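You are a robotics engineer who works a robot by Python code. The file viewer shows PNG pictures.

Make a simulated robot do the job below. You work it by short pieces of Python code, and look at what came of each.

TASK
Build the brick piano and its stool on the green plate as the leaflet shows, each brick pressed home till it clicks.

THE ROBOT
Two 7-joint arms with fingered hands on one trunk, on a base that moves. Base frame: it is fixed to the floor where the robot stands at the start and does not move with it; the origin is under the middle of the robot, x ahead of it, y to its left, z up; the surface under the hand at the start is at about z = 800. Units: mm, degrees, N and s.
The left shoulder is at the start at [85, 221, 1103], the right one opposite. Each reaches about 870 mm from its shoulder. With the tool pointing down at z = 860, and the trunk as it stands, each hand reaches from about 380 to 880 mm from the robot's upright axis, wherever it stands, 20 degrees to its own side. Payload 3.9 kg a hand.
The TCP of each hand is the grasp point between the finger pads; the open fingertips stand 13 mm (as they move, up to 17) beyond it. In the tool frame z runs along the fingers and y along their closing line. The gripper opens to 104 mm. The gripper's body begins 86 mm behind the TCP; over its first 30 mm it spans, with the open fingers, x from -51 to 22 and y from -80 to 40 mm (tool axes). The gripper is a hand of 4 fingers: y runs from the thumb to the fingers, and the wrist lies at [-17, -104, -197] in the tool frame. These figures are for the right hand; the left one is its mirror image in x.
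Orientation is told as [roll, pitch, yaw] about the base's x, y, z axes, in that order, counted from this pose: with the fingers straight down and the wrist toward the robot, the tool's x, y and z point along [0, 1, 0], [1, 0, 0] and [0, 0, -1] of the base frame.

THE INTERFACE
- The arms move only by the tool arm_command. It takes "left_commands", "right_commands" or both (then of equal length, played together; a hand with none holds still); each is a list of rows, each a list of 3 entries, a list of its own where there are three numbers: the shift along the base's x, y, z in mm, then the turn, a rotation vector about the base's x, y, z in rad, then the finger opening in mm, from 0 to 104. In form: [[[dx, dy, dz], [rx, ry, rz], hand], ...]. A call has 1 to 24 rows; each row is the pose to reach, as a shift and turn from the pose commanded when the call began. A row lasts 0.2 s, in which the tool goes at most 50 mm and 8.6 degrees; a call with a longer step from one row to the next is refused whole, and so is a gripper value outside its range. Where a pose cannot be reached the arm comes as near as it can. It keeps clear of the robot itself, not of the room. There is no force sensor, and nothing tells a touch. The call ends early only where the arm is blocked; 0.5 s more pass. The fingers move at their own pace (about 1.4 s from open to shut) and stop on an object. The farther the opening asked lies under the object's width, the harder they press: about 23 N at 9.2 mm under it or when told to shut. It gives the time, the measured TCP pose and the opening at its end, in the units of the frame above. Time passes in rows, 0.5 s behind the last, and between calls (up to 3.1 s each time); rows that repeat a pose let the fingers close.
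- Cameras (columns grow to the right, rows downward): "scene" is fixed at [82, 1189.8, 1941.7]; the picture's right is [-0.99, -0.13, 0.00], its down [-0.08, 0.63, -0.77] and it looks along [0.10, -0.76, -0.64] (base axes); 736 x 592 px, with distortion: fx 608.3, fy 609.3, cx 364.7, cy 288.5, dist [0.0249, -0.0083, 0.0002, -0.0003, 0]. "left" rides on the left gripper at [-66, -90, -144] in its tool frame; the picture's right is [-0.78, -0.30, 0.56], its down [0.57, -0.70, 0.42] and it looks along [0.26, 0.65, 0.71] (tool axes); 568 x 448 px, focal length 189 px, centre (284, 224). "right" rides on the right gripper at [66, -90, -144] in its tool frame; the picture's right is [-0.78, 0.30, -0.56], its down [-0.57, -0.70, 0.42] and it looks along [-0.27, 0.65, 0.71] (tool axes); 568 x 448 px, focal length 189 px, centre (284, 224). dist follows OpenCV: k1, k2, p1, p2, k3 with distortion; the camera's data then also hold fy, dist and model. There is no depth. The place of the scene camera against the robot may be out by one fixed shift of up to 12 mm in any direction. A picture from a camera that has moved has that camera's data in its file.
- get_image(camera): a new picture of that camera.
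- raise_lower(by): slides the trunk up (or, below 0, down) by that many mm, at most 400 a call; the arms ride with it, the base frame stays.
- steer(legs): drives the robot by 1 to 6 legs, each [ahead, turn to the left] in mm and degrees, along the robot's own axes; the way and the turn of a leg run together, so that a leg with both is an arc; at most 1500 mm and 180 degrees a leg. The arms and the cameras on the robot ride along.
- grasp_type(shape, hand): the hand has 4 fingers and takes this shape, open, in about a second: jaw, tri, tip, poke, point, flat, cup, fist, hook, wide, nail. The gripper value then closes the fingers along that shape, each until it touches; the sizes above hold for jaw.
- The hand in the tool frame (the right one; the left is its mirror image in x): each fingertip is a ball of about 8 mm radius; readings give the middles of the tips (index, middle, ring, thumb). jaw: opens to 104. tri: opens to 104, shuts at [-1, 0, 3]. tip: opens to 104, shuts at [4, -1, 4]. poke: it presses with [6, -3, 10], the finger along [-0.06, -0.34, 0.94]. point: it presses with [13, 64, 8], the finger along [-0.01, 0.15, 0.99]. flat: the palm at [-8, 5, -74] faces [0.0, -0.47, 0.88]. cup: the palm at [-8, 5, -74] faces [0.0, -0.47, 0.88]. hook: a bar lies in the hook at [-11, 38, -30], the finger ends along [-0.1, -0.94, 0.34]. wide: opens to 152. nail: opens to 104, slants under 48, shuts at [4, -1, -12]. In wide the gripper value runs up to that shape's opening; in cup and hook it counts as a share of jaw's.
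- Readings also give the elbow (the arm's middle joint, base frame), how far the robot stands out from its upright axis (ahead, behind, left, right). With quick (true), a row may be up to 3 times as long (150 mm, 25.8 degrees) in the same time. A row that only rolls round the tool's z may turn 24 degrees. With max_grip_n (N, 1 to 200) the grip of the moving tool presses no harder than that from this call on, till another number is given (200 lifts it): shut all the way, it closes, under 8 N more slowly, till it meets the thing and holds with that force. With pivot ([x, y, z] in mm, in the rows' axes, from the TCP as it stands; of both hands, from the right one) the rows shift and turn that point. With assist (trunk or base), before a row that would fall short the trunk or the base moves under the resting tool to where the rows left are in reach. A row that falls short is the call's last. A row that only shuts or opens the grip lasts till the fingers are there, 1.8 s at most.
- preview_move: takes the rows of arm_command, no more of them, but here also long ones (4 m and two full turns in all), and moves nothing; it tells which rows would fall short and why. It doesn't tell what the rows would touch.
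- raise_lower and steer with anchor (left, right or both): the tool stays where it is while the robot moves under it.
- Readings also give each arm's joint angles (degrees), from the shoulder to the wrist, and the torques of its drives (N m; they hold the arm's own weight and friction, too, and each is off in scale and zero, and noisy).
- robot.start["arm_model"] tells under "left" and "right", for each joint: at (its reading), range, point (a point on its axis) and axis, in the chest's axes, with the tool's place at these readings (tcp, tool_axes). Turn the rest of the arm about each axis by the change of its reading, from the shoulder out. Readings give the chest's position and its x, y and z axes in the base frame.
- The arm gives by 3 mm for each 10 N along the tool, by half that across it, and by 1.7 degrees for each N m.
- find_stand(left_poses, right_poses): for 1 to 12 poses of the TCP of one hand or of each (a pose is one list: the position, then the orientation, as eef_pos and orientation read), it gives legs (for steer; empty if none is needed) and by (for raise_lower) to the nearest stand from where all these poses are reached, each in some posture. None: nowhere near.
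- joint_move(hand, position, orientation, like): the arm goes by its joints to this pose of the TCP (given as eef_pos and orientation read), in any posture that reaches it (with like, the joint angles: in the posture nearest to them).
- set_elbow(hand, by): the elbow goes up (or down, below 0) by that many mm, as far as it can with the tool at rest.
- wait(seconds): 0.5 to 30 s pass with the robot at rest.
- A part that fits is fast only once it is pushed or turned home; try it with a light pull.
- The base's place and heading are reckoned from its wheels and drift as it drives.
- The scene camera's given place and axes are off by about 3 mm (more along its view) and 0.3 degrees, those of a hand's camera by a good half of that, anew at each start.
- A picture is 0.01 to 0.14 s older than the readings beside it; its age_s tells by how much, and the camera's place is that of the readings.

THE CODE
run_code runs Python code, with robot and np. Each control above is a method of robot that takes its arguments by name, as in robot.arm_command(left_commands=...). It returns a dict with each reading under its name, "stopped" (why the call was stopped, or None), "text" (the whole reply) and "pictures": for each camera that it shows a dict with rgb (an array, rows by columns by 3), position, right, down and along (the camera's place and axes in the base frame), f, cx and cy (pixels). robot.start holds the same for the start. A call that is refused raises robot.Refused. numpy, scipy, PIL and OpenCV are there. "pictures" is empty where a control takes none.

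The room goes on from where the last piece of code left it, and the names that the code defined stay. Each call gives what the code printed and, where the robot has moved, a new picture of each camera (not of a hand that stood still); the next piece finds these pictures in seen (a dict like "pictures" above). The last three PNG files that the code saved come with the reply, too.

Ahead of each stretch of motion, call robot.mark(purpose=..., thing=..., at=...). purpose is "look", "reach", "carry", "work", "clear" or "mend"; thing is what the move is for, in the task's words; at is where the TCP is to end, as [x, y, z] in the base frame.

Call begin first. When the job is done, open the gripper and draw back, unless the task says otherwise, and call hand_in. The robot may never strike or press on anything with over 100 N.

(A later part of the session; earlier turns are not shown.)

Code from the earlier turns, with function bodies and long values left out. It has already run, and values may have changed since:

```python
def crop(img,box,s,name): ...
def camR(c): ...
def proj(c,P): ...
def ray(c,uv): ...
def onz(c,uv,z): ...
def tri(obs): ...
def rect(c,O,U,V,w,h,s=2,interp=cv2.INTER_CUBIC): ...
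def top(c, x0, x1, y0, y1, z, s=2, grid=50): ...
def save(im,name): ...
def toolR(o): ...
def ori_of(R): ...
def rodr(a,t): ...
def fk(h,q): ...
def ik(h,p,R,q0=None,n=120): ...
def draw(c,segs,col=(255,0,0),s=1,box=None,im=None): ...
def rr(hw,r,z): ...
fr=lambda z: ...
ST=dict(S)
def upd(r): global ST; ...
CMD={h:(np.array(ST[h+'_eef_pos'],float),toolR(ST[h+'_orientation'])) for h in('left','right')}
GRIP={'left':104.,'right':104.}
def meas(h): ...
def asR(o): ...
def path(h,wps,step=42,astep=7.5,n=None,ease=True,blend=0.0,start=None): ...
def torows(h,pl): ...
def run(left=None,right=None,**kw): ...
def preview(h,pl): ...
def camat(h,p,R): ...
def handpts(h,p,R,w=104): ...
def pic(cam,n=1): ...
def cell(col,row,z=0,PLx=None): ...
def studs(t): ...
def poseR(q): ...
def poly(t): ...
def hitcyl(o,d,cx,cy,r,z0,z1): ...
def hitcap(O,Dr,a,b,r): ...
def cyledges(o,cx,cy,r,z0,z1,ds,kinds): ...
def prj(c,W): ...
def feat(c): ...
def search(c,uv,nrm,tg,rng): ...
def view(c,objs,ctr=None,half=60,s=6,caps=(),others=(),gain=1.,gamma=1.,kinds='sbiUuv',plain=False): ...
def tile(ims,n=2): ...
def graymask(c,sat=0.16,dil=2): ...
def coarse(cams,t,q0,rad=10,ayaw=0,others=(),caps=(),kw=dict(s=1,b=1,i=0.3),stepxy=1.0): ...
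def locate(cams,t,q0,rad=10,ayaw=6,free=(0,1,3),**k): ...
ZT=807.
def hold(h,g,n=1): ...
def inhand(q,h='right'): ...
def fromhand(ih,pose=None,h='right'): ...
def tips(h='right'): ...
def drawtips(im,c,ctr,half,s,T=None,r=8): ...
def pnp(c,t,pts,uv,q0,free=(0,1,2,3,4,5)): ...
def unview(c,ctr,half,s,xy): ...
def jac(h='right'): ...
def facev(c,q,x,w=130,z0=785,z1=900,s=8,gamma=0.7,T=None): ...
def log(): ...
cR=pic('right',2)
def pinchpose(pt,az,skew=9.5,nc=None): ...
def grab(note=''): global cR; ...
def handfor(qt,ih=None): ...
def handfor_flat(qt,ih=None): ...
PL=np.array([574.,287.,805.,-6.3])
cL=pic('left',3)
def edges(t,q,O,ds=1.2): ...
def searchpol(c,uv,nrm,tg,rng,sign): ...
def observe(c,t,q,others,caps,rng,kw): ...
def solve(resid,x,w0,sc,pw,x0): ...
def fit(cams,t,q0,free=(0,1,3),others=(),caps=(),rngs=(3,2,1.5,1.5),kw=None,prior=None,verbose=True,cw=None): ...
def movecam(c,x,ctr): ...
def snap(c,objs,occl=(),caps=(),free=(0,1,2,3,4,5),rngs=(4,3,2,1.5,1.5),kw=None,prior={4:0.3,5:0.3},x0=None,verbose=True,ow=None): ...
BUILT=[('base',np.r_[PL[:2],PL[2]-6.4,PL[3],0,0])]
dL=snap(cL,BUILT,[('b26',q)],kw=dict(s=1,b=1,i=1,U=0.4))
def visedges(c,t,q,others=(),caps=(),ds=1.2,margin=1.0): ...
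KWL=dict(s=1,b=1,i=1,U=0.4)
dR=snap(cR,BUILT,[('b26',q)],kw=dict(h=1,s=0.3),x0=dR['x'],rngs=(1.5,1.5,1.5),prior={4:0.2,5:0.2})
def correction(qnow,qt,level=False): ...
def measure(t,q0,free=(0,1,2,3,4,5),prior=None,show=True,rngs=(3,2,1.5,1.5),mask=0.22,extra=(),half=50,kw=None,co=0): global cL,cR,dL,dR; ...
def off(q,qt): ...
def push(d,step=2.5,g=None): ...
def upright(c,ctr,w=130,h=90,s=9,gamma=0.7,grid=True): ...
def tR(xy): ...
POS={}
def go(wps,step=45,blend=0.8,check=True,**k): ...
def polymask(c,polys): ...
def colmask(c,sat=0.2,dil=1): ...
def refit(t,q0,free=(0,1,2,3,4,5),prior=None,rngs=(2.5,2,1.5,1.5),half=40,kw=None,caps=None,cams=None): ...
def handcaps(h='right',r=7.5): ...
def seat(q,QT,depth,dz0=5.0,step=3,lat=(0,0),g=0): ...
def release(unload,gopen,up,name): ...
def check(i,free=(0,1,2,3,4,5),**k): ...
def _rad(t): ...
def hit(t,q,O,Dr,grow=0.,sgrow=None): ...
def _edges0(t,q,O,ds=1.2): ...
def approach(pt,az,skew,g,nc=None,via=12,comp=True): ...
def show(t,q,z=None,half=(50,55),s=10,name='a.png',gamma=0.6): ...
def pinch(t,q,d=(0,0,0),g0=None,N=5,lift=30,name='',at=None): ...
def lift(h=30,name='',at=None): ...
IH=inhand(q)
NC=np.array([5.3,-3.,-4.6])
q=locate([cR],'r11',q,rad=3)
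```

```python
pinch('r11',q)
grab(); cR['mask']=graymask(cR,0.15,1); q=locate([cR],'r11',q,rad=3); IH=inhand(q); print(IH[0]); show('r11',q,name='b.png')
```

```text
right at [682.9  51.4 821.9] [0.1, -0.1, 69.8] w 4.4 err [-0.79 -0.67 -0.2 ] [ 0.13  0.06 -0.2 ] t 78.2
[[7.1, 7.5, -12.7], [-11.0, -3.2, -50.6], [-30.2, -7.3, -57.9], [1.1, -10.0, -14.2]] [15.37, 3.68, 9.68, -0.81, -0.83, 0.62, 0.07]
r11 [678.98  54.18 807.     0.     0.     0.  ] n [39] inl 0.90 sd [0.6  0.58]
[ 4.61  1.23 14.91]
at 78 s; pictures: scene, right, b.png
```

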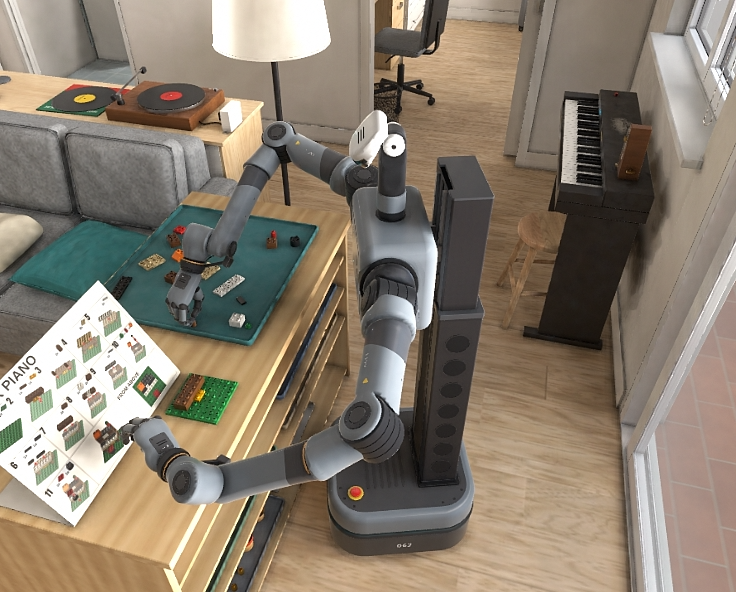

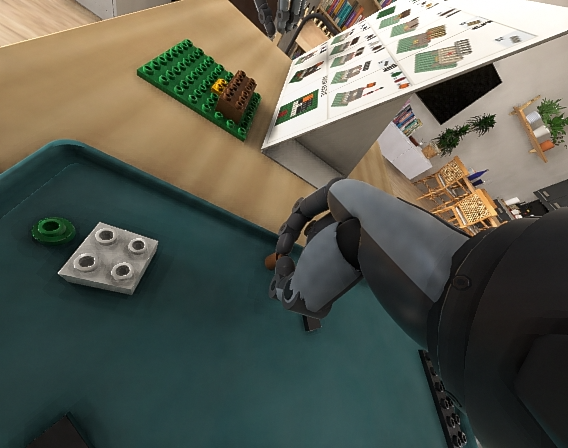

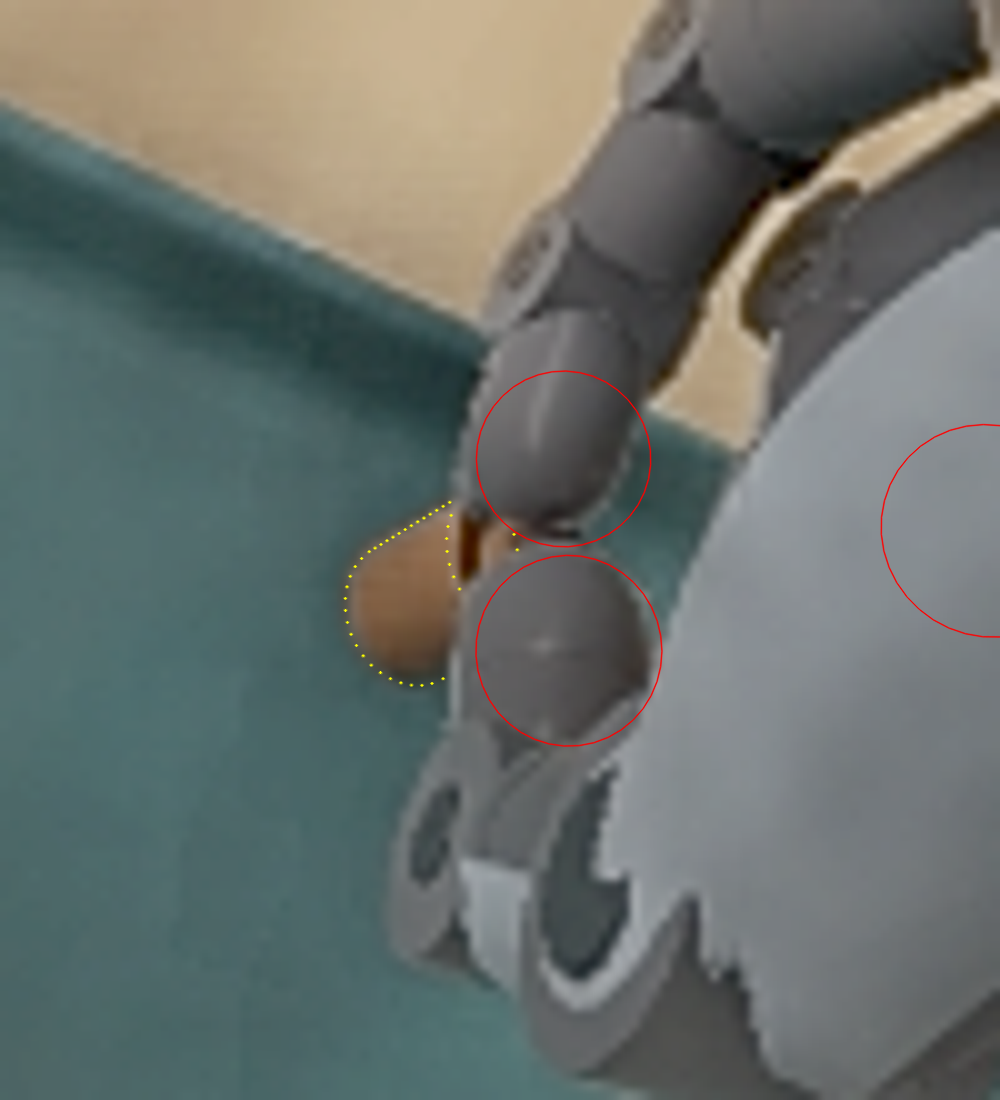

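```python
lift(22,"brown round leg",cell(6,3,20))
grab(); cR['mask']=graymask(cR,0.15,1); q=fromhand(IH); q2=locate([cR],'r11',q,rad=3); show('r11',q,name='b.png')
print(q2[:3]-q[:3],fit.info['inl'])
```

```text
right at [683.2  51.7 843.9] [0.1, 0.0, 69.8] w 1.9 err [-0.49 -0.37 -0.2 ] [ 0.03  0.09 -0.2 ] t 79.3
[[8.2, 6.9, -12.2], [-10.6, -3.4, -51.1], [-29.7, -5.6, -59.8], [0.2, -10.0, -12.4]]
r11 [681.03  55.08 829.    -0.    -0.09   0.03] n [37] inl 0.96 sd [0.61 0.58]
[1.76 0.63 0.  ] 0.9553409631735833
at 79 s; pictures: scene, right, b.png
```

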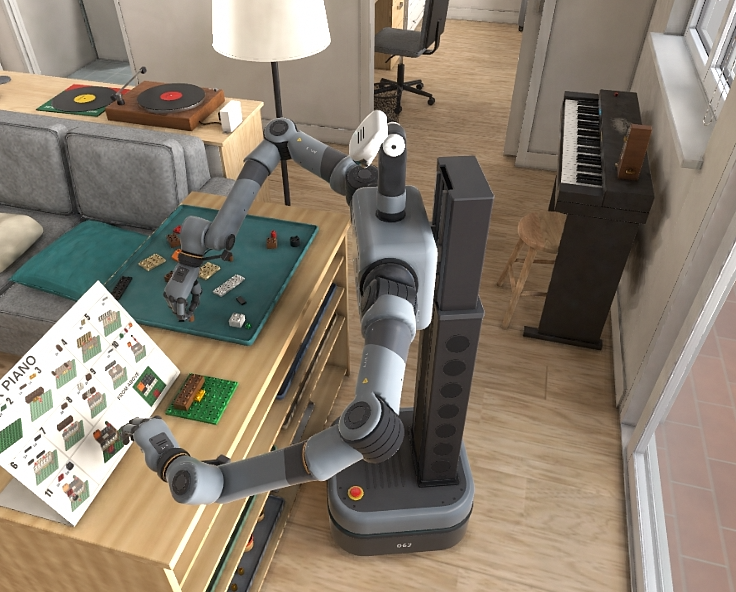

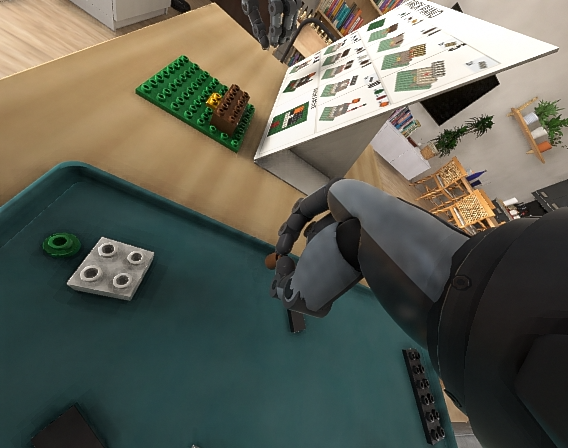

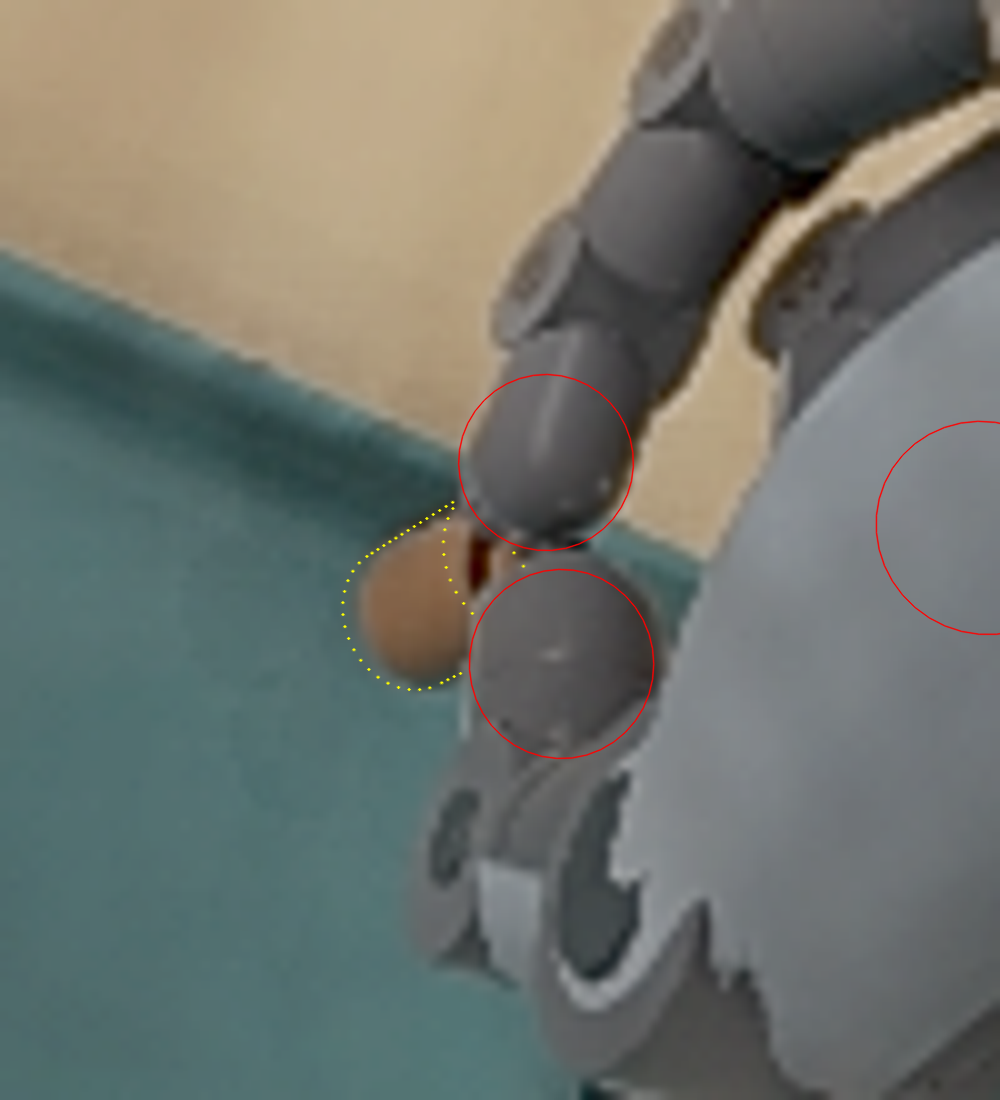

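```python
IH=inhand(q2)
def bias(): return -np.array(dR['x'][:3])
QT=np.r_[cell(6,3,0),PL[3]]
R=asR(72); p=QT[:3]+[0,0,13]+bias()-R@IH[0]; p0=CMD['right'][0]
r=go([(p0+[-20,25,12],None,0),(p+[10,-40,22],R,0),(p,R,0)],step=32)
q=fromhand(IH); q[:3]-=bias(); q[3]=PL[3]
q=measure('r11',q,co=3,half=30,mask=0.14); off(q,QT)
save(upright(dL,q[:3]+[0,0,15],w=100,h=80,s=11),'b.png')
```

```text
right at [565.4 245.8 835.2] [0.0, -0.1, 71.8] w 2.0 err [0.79 0.37 3.19] [ 0.1  -0.03 -0.2 ] t 81.5
[[8.2, 6.9, -12.2], [-10.6, -3.4, -51.1], [-29.7, -5.6, -59.8], [0.2, -10.0, -12.4]] [87.9, 37.3, -95.3, 110.3, 56.2, -38.6, 49.1]
snap [-0.8  -0.46 -0.22  0.57 -0.01 -0.01] n 440 inl 0.96 sd [0.2  0.32 0.44 0.14 0.13 0.13]
snap [-3.14 -1.55 -0.36  0.52 -0.1   0.18] n 747 inl 0.85 sd [0.18 0.32 0.16 0.1  0.08 0.09]
r11 [560.8  247.94 819.06  -6.3    2.4    0.38] n [35, 61] inl 0.75 sd [0.3  0.44 0.41 3.15 2.35]
OFF rows -0.83 cols(left+) -0.27 z 14.06 yaw 0.00 tilt 2.4 0.4
at 82 s; pictures: scene, right, a.png, b.png
```

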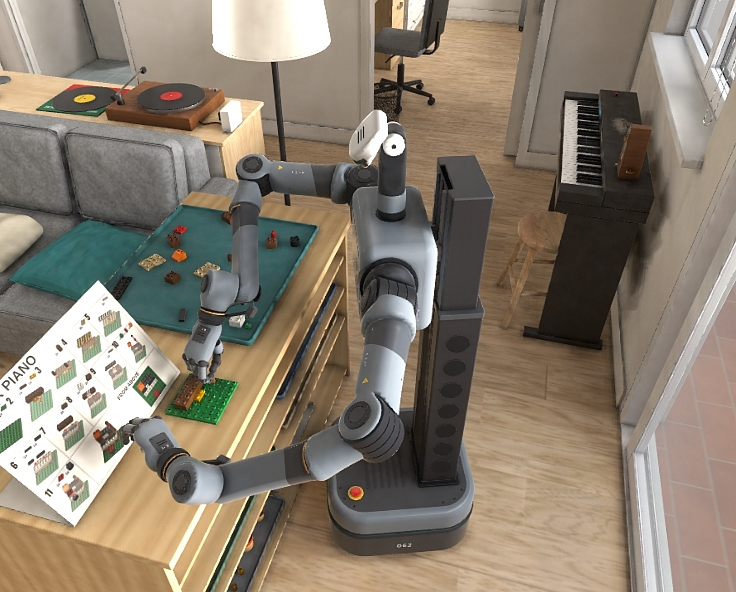

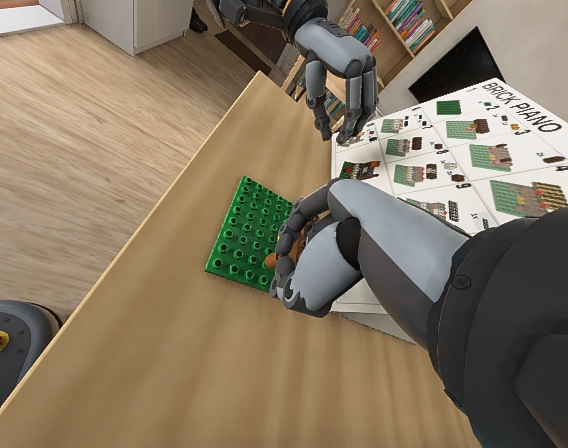

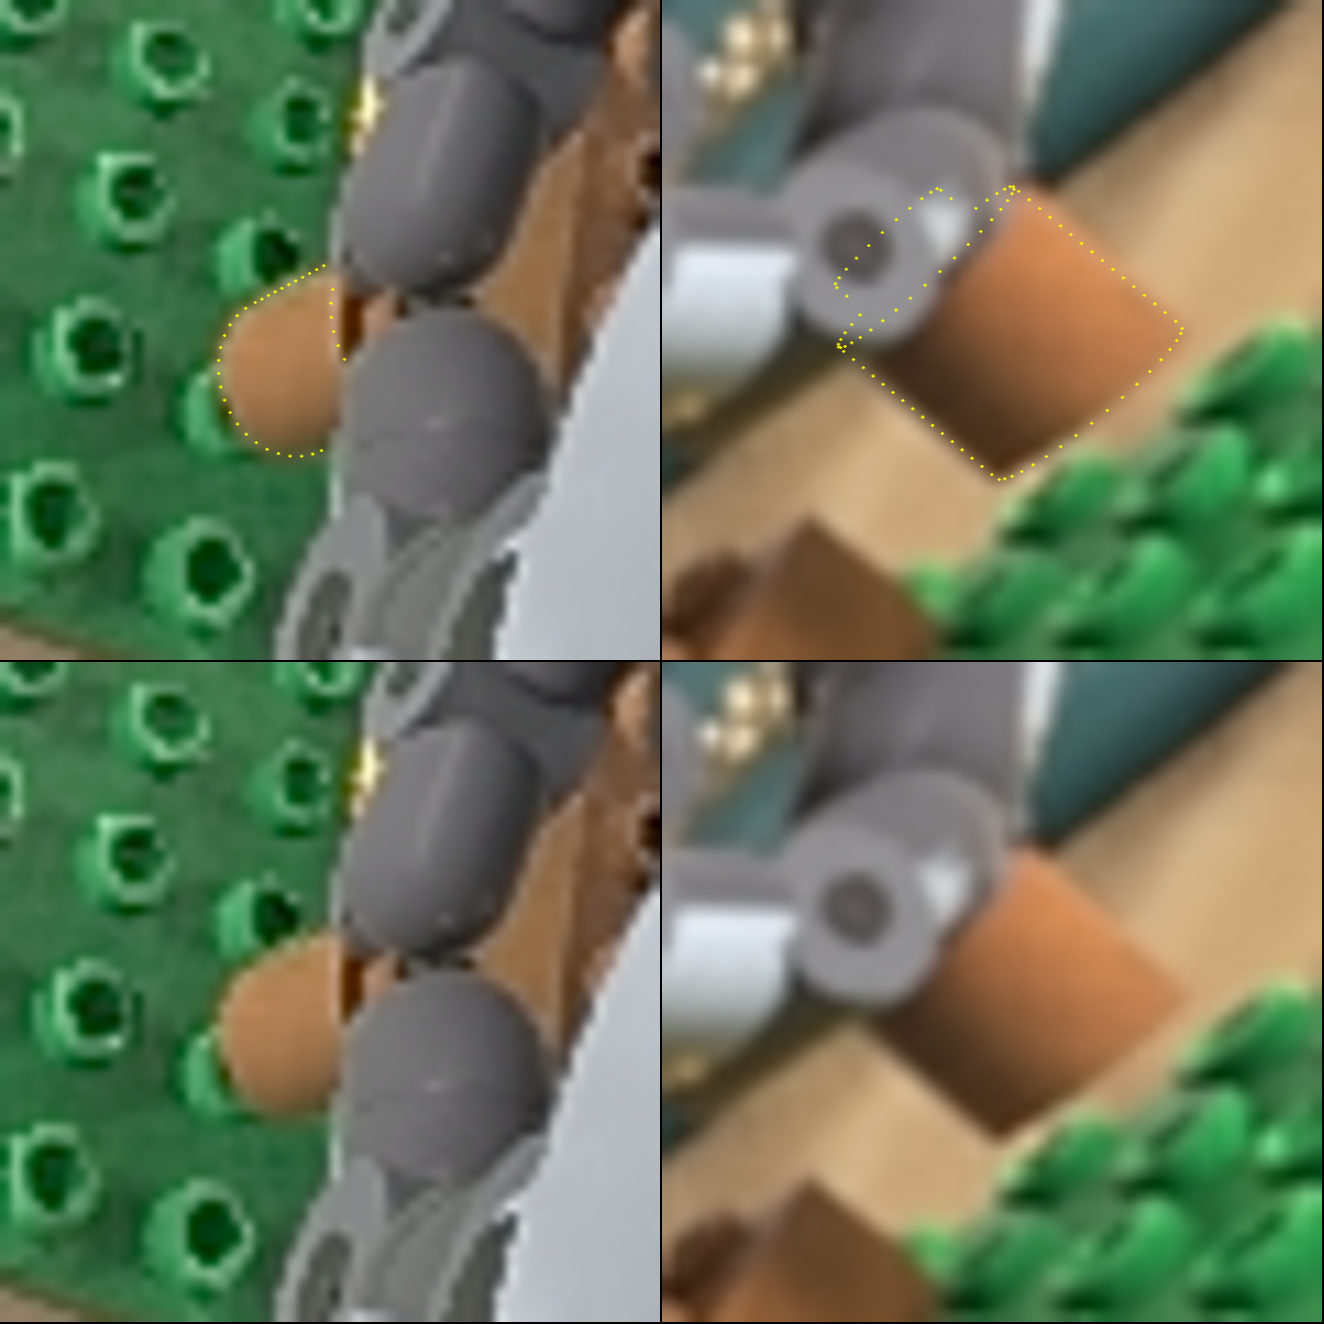

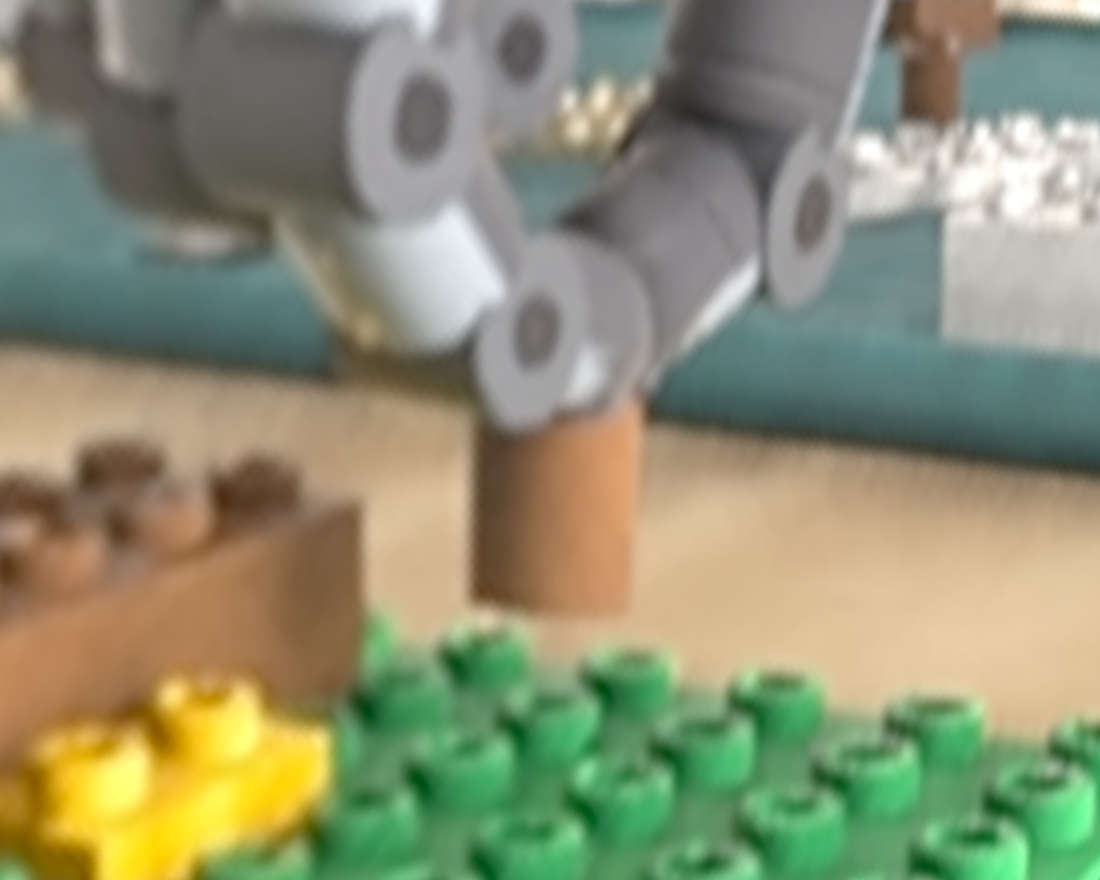

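```python
def closein(t,q,QT,z=7,lat=(0,0),level=False,**k):
    qt=QT.copy(); qt[:3]+=poseR(np.r_[QT[:4],0,0])@[lat[0],lat[1],z]
    p,R=correction(q,qt,level)
    e=meas('right')[0]-CMD['right'][0]
    run(right=path('right',[(p,R,0)],step=5))
    q=measure(t,np.r_[qt,(0,0) if level else q[4:]],**k); d=off(q,QT); return q,d
q,d=closein('r11',q,QT,7.5,half=30,mask=0.14,prior={4:3,5:3})
if np.hypot(d[0],d[1])<1.3 and d[2]>4.5:
    robot.mark(purpose="work",thing="brown round leg",at=(meas('right')[0]-[0,0,d[2]]).round().tolist())
    seat(q,QT,9)
    q=measure('r11',np.r_[QT+[0,0,1.5,0],0,0],mask=0.14,half=30,prior={4:3,5:3}); off(q,QT)
    save(upright(dL,q[:3]+[0,0,15],w=100,h=80,s=11),'b.png')
```

```text
right at [565.1 244.4 827.1] [0.0, -0.2, 71.8] w 2.0 err [-0.37 -1.21  1.65] [ 0.19 -0.06 -0.2 ] t 82.3
snap [-2.25 -0.83  0.21  0.61 -0.01  0.  ] n 410 inl 0.95 sd [0.21 0.34 0.46 0.15 0.13 0.13]
snap [-3.07 -1.82 -0.44  0.46 -0.12  0.22] n 720 inl 0.85 sd [0.18 0.31 0.16 0.1  0.08 0.09]
r11 [561.09 246.63 811.34  -6.3    2.25   1.01] n [35, 55] inl 0.86 sd [0.28 0.37 0.35 1.67 1.46]
OFF rows -0.40 cols(left+) -1.54 z 6.34 yaw 0.00 tilt 2.2 1.0
at 82 s; pictures: scene, right, a.png
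```

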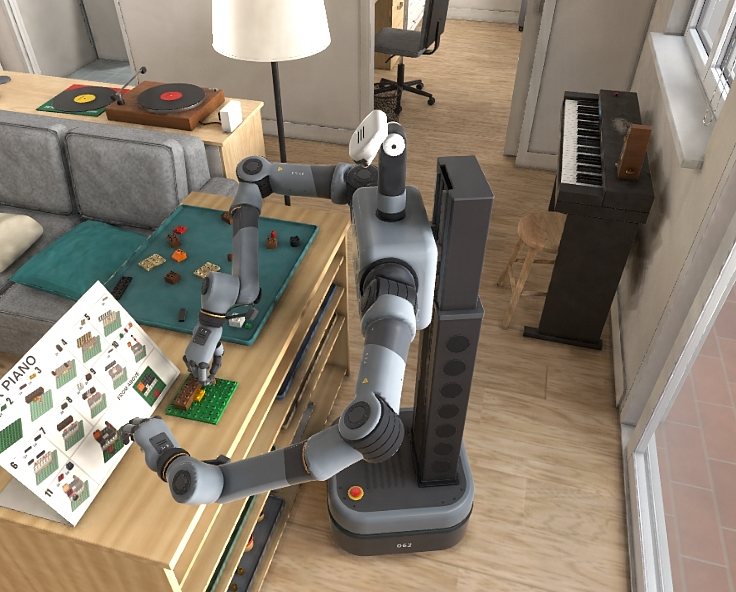

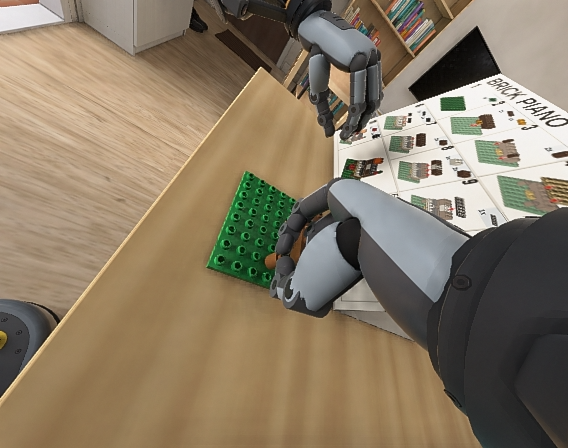

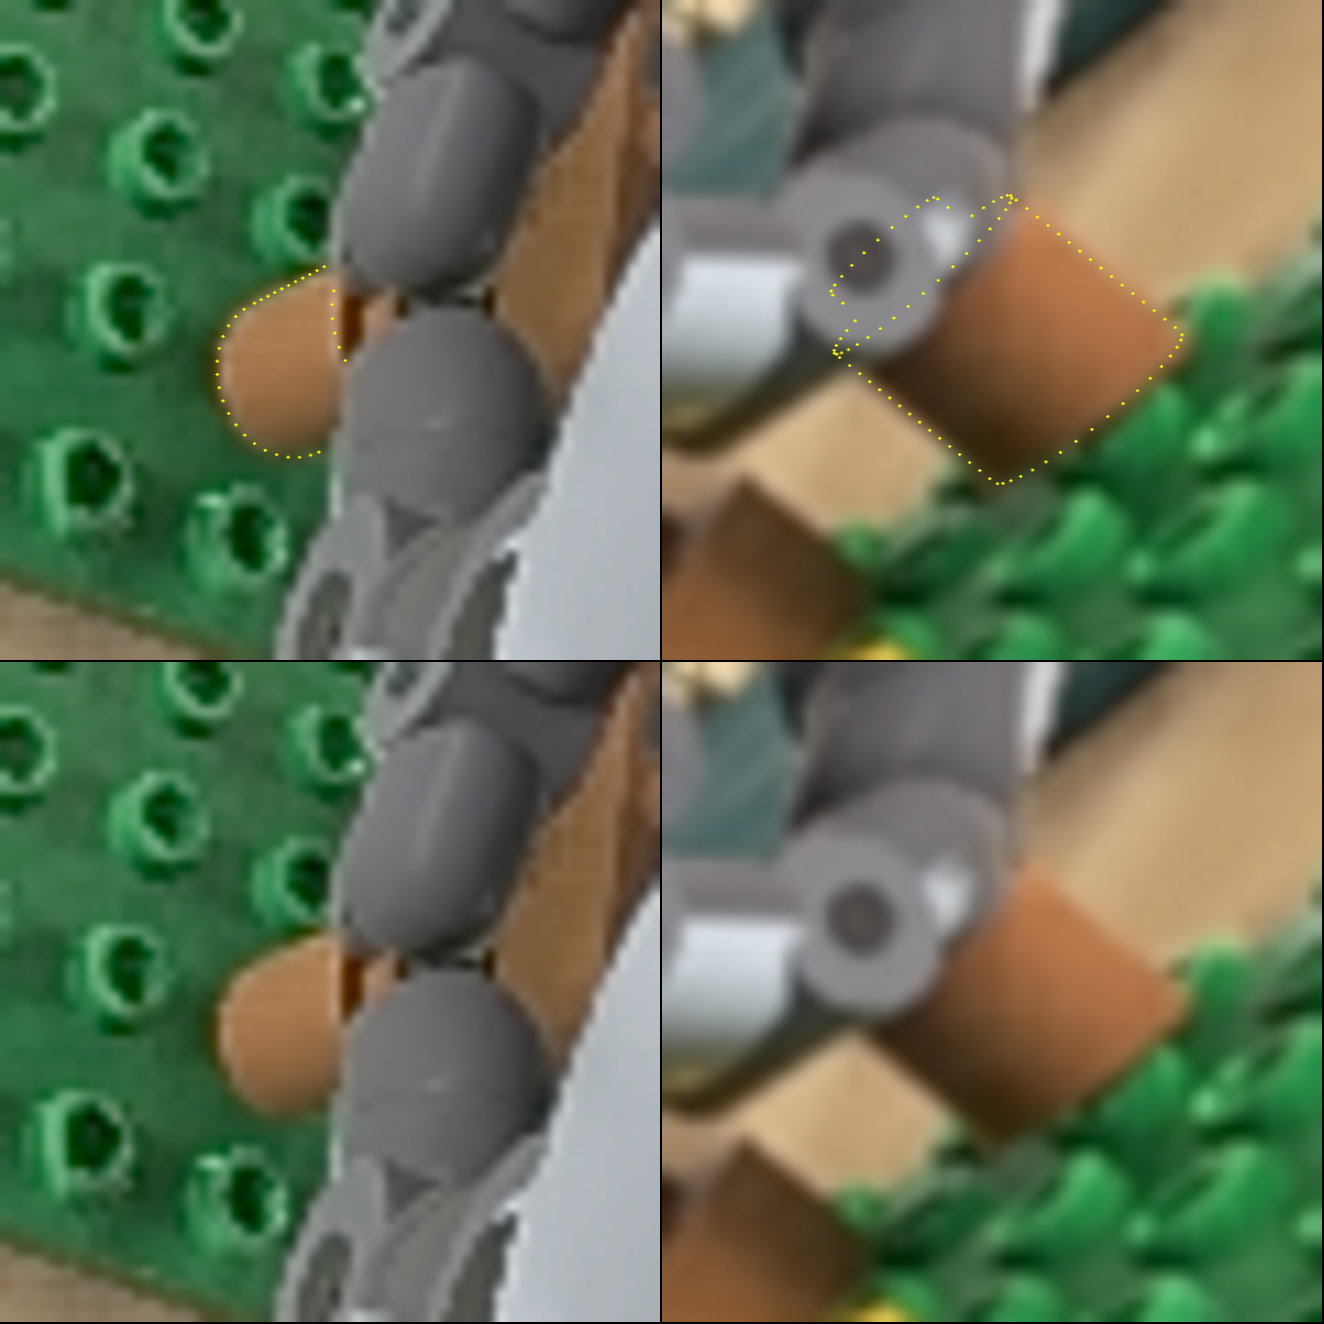

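```python
robot.mark(purpose="work",thing="brown round leg",at=[565,246,820])
seat(q,QT,9,dz0=5.8,step=2.5)
q=measure('r11',np.r_[QT+[0,0,1.5,0],0,0],mask=0.14,half=30,prior={4:3,5:3}); off(q,QT)
save(upright(dL,q[:3]+[0,0,15],w=100,h=80,s=11),'b.png')
```

```text
right at [564.8 247.8 819.3] [-0.1, -0.7, 72.1] w 5.1 err [-1.24  0.7   9.2 ] [ 0.64 -0.31  0.1 ] t 84.1
[[8.9, 6.6, -12.9], [-10.6, -3.2, -54.9], [-30.4, -5.0, -63.5], [-0.7, -10.0, -14.9]] [9.38, 2.57, 1.91, -0.75, 0.29, -1.06, -0.2]
snap [-0.97 -0.77  0.15  0.49 -0.02  0.  ] n 378 inl 0.93 sd [0.21 0.35 0.45 0.15 0.13 0.13]
snap [-3.21 -1.21 -0.91  0.5  -0.15  0.2 ] n 699 inl 0.86 sd [0.19 0.31 0.17 0.11 0.09 0.1 ]
r11 [561.04 247.94 805.67  -6.3   -0.49   0.63] n [32, 35] inl 0.91 sd [0.29 0.39 0.52 1.75 1.4 ]
OFF rows -0.59 cols(left+) -0.24 z 0.67 yaw 0.00 tilt -0.5 0.6
at 84 s; pictures: scene, right, a.png, b.png
```

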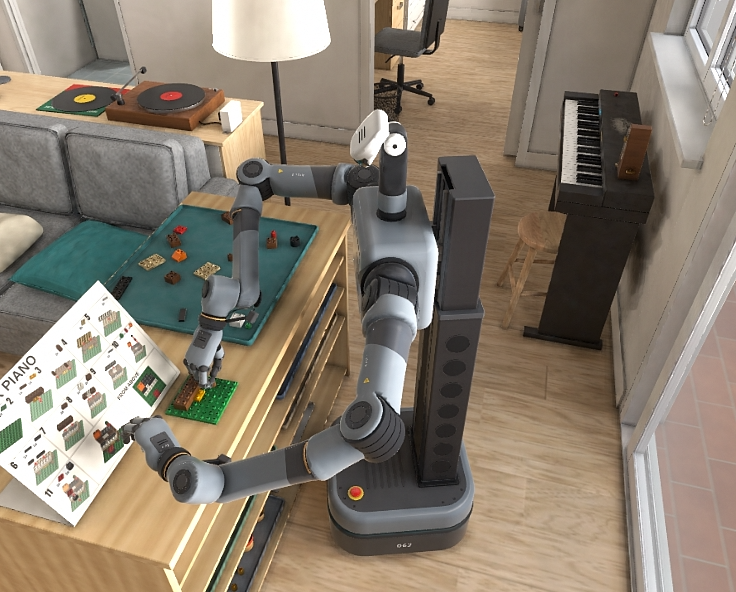

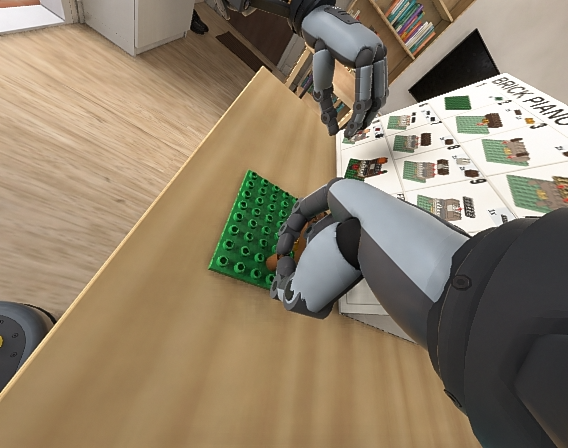

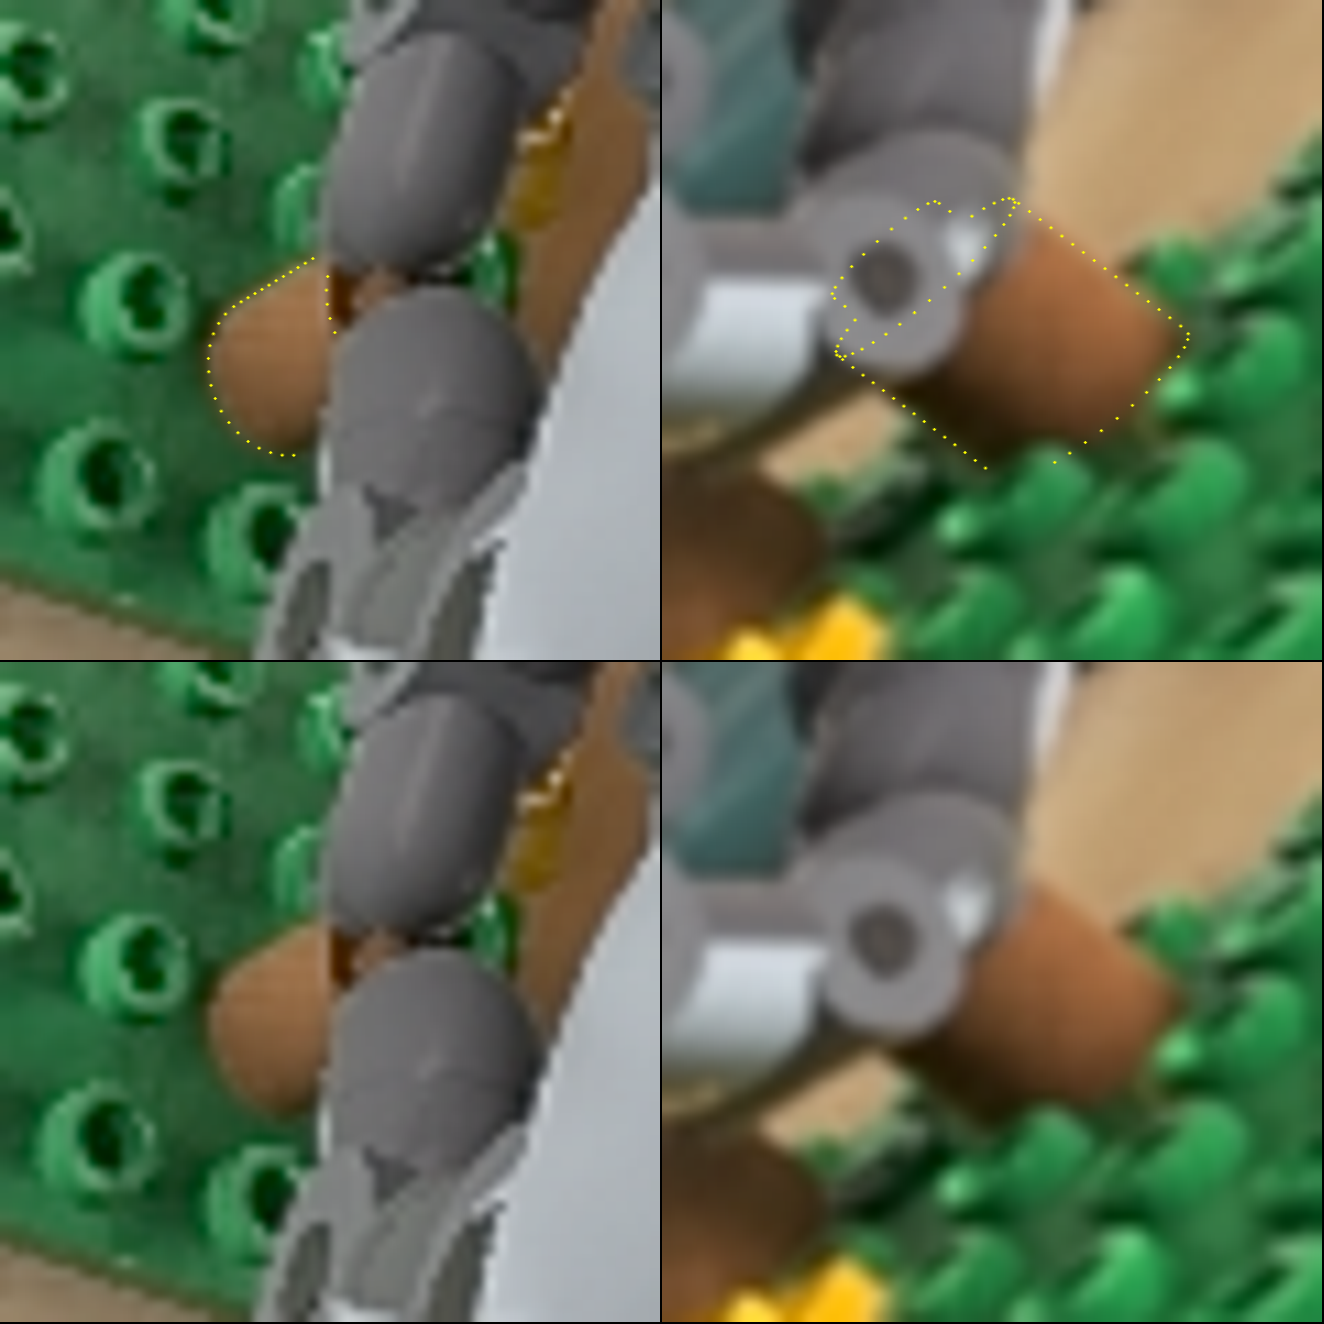

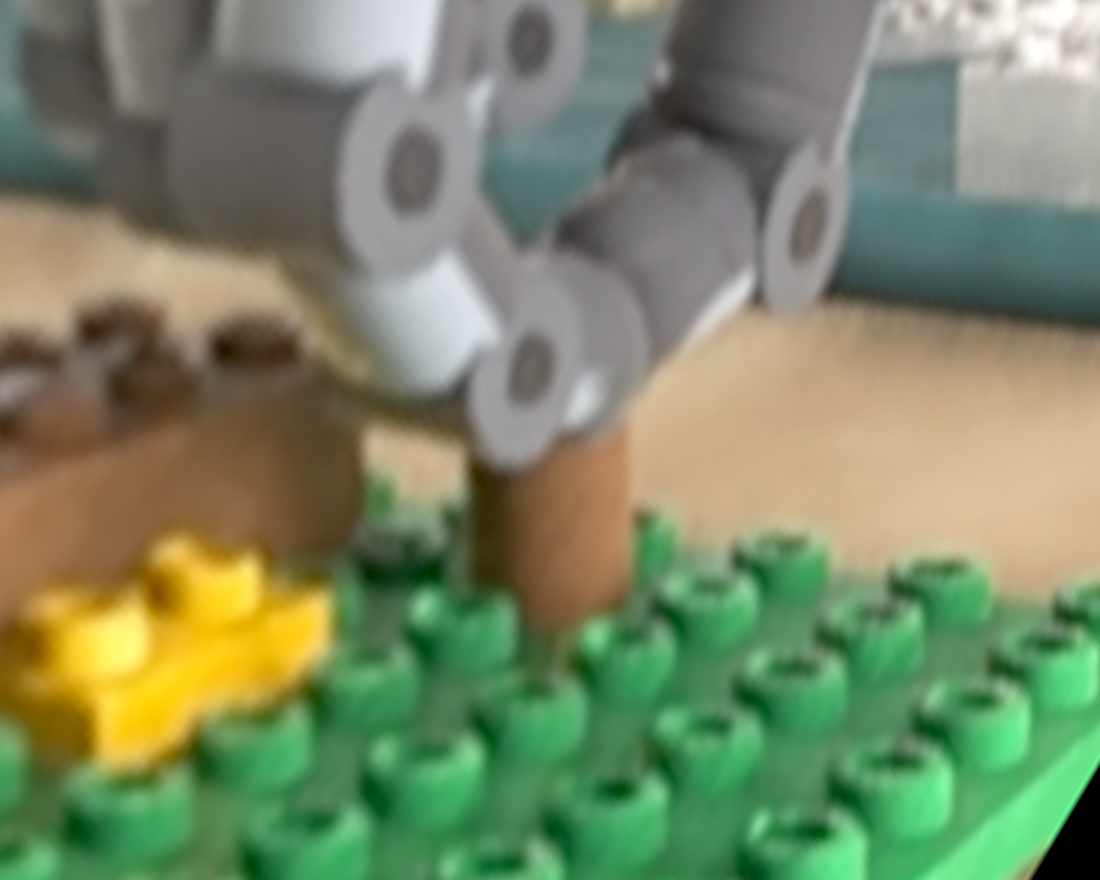

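```python
BUILT.append(('r11',np.r_[QT,0,0]))
def leave(name,gopen,up,wps,nextname,at,unload=None,step=44):
    p,R=CMD['right']; unload=max(0,meas('right')[0][2]-p[2]+1) if unload is None else unload
    robot.mark(purpose="clear",thing=name,at=(p+[0,0,unload+up]).round().tolist())
    pl=path('right',[(p+[0,0,unload],R,0)],step=10,ease=False); pl+=[(pl[-1][0],R,gopen)]
    pl+=path('right',[(p+[0,0,unload+up],R,gopen)],step=12,start=(pl[-1][0],R,gopen),ease=False)
    run(right=pl)
    if wps:
        robot.mark(purpose="reach",thing=nextname,at=[round(float(v)) for v in at])
        return go(wps,step=step)
def checkL(i=-1,free=(2,),half=30):
    global cL,dL
    t,qt=BUILT[i]; oth=[b for j,b in enumerate(BUILT) if j!=i%len(BUILT)]
    cL=pic('left',4); dL=snap(cL,oth,[(t,qt)],kw=KWL,x0=dL['x'],rngs=(2,1.5,1.5),prior={0:1,1:1,2:1,4:0.2,5:0.2})
    q=fit([dL],t,qt,free=free,others=oth,kw=KWL,rngs=(3,2,1.5,1.5)); off(q,qt[:4]); return q
q=POS['legB']
p,R=pinchpose([q[0],q[1],ZT+19.2+24],60,0,NC)
leave("brown round leg",14,22,[([600,120,868],68,14),([655,-190,862],R,14),(p,R,14)],"brown round leg",p-[0,0,24])
checkL()
grab(); cR['mask']=graymask(cR,0.15,1); q=locate([cR],'r11',q,rad=6); print(inhand(q)[0]); show('r11',q)
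save(upright(dL,cell(3.5,4,15),w=150,h=90,s=8),'b.png')
```

```text
right at [565.8 248.  842.4] [0.0, -0.1, 71.9] w 13.8 err [-0.24  0.9   0.1 ] [ 0.1  -0.03 -0.1 ] t 86.1
right at [ 670.7 -240.4  847.8] [0.1, 0.1, 60.1] w 13.8 err [ 0.92 -1.74  2.2 ] [-0.04  0.14  0.1 ] t 89.1
[[8.7, 13.9, -11.6], [-11.0, -2.6, -46.4], [-29.3, -6.6, -53.6], [-0.1, -15.3, -12.7]] [80.2, 105.4, -98.4, 116.7, 123.8, -34.4, -41.8]
snap [-2.93 -0.95 -0.67 -0.06 -0.14  0.18] n 751 inl 0.85 sd [0.17 0.31 0.16 0.09 0.08 0.09]
r11 [561.66 248.12 805.27  -6.3    0.     0.  ] n [67] inl 0.40 sd [0.39]
OFF rows 0.00 cols(left+) 0.00 z 0.27 yaw 0.00 tilt 0.0 0.0
r11 [ 664.71 -239.96  807.      0.      0.      0.  ] n [80] inl 0.77 sd [0.46 0.34]
[ 5.34 -2.53 40.81]
at 89 s; pictures: scene, right, a.png, b.png
```

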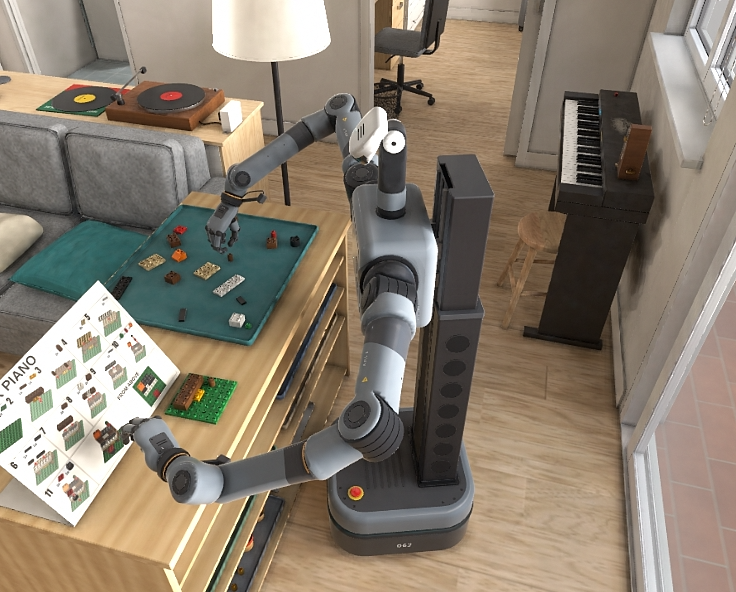

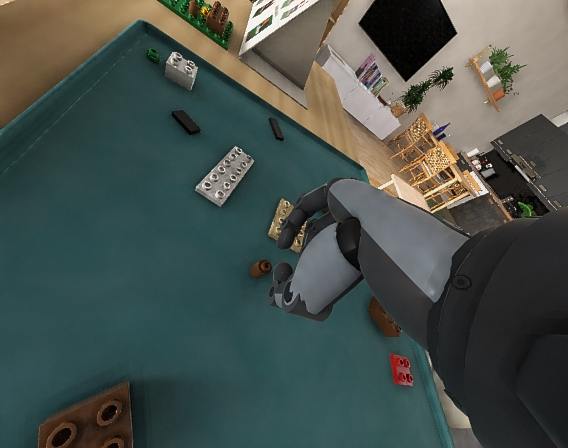

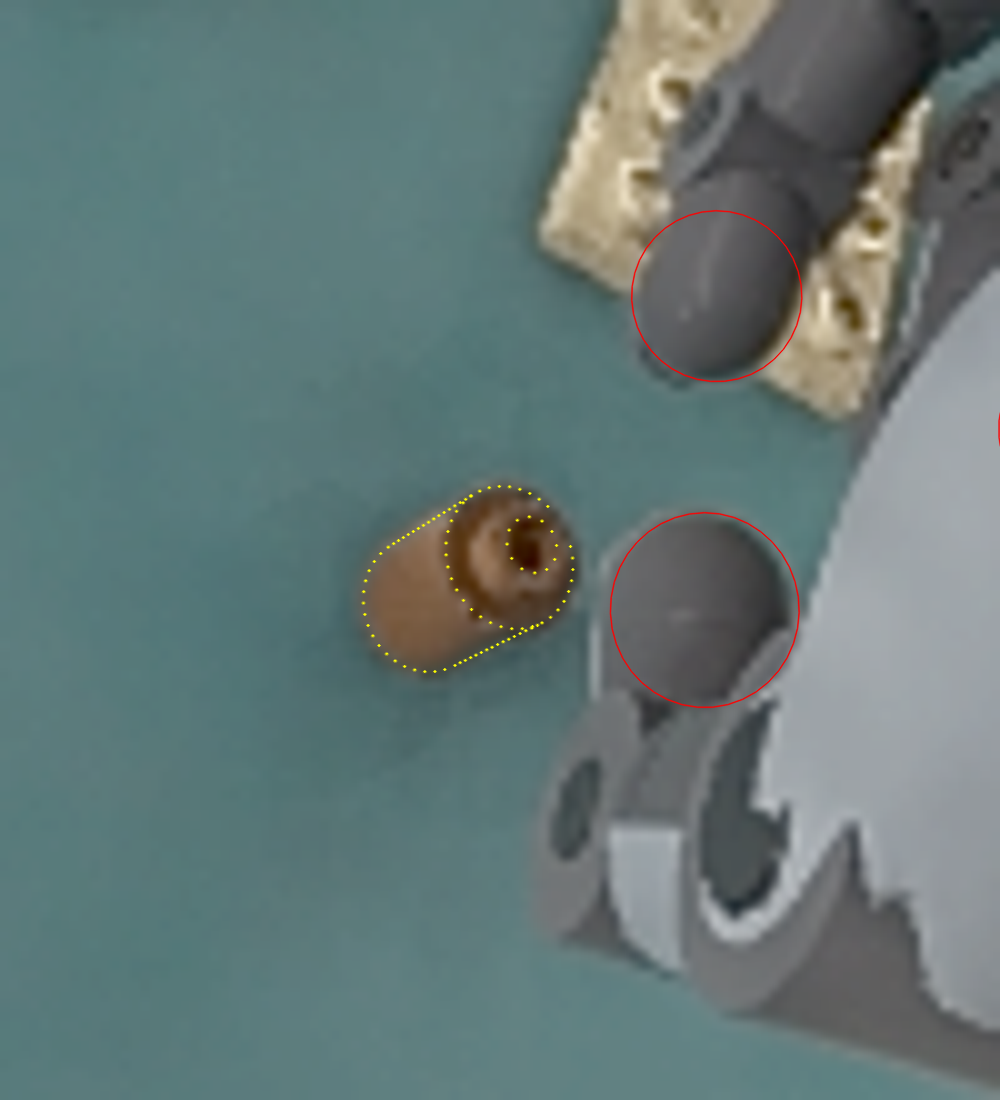

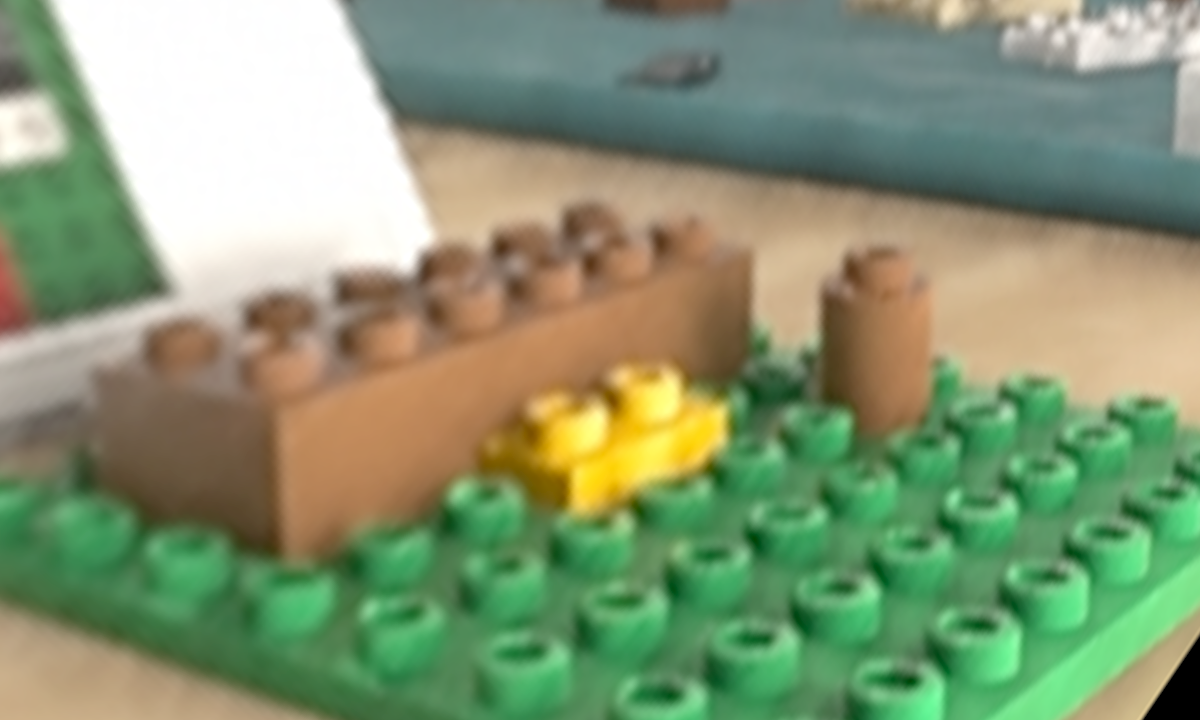

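```python
def trim(t,q,want,tol=(1.2,2.0,1.0)):
    """small correction when the piece is not where it should be between the fingers"""
    e=inhand(q)[0]-np.array(want); R=meas('right')[1]
    e=np.where(np.abs(e)>np.array(tol),e,0); d=R@e; print('in hand',inhand(q)[0],'trim',d); return d
approach([q[0],q[1],ZT+19.2+0.3],60,0,14)
grab(); cR['mask']=graymask(cR,0.15,1); q=locate([cR],'r11',q,rad=3)
d=trim('r11',q,[5.2,-1.5,14.9])
pinch('r11',q,d*1.3)
grab(); cR['mask']=graymask(cR,0.15,1); q=locate([cR],'r11',q,rad=3); IH=inhand(q); print(IH[0]); show('r11',q,name='b.png')
if ST['right_width']>1.5:
    lift(22,"brown round leg",cell(1,3,20))
    grab(); cR['mask']=graymask(cR,0.15,1); q=fromhand(IH); q2=locate([cR],'r11',q,rad=3); show('r11',q2,name='c.png')
    print(q2[:3]-q[:3],fit.info['inl'])
```

```text
right at [ 670.3 -240.7  823.3] [0.1, 0.0, 60.1] w 13.9 err [-0.04 -1.56  1.4 ] [0.05 0.09 0.1 ] t 90.2
[[8.7, 13.9, -11.6], [-11.0, -2.6, -46.4], [-29.3, -6.6, -53.6], [-0.1, -15.3, -12.7]] [9.81, 4.68, 8.39, -0.75, -0.41, 0.53, -0.04]
r11 [ 664.42 -239.37  807.      0.      0.      0.  ] n [59] inl 0.84 sd [0.4  0.37]
in hand [ 5.74 -1.78 16.31] trim [-0.    0.   -1.41]
right at [ 669.3 -240.4  820.6] [0.1, 0.1, 60.1] w 5.2 err [-1.04 -1.27  0.53] [-0.04  0.14  0.1 ] t 91.5
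[[8.3, 6.6, -13.6], [-11.2, -2.2, -51.2], [-29.9, -7.4, -58.9], [0.8, -9.8, -15.0]] [9.95, 4.0, 8.78, -1.57, -0.35, 0.44, -0.03]
r11 [ 664.52 -237.97  807.      0.      0.      0.  ] n [42] inl 0.83 sd [0.6  0.56]
[ 5.33 -0.26 13.61]
right at [ 669.1 -239.3  843.8] [0.0, 0.0, 60.1] w 0.0 err [-1.24 -0.17  1.73] [0.  0.  0.1] t 92.8
[[8.2, 4.5, -12.0], [-10.8, -3.0, -54.5], [-29.8, -4.8, -62.7], [0.9, -6.8, -13.8]]
r11 [ 662.66 -237.87  830.19    0.      0.04   -0.14] n [40] inl 0.89 sd [0.64 0.48]
[-1.69 -1.01  0.  ] 0.8915083968821049
at 93 s; pictures: scene, right, b.png, c.png
```

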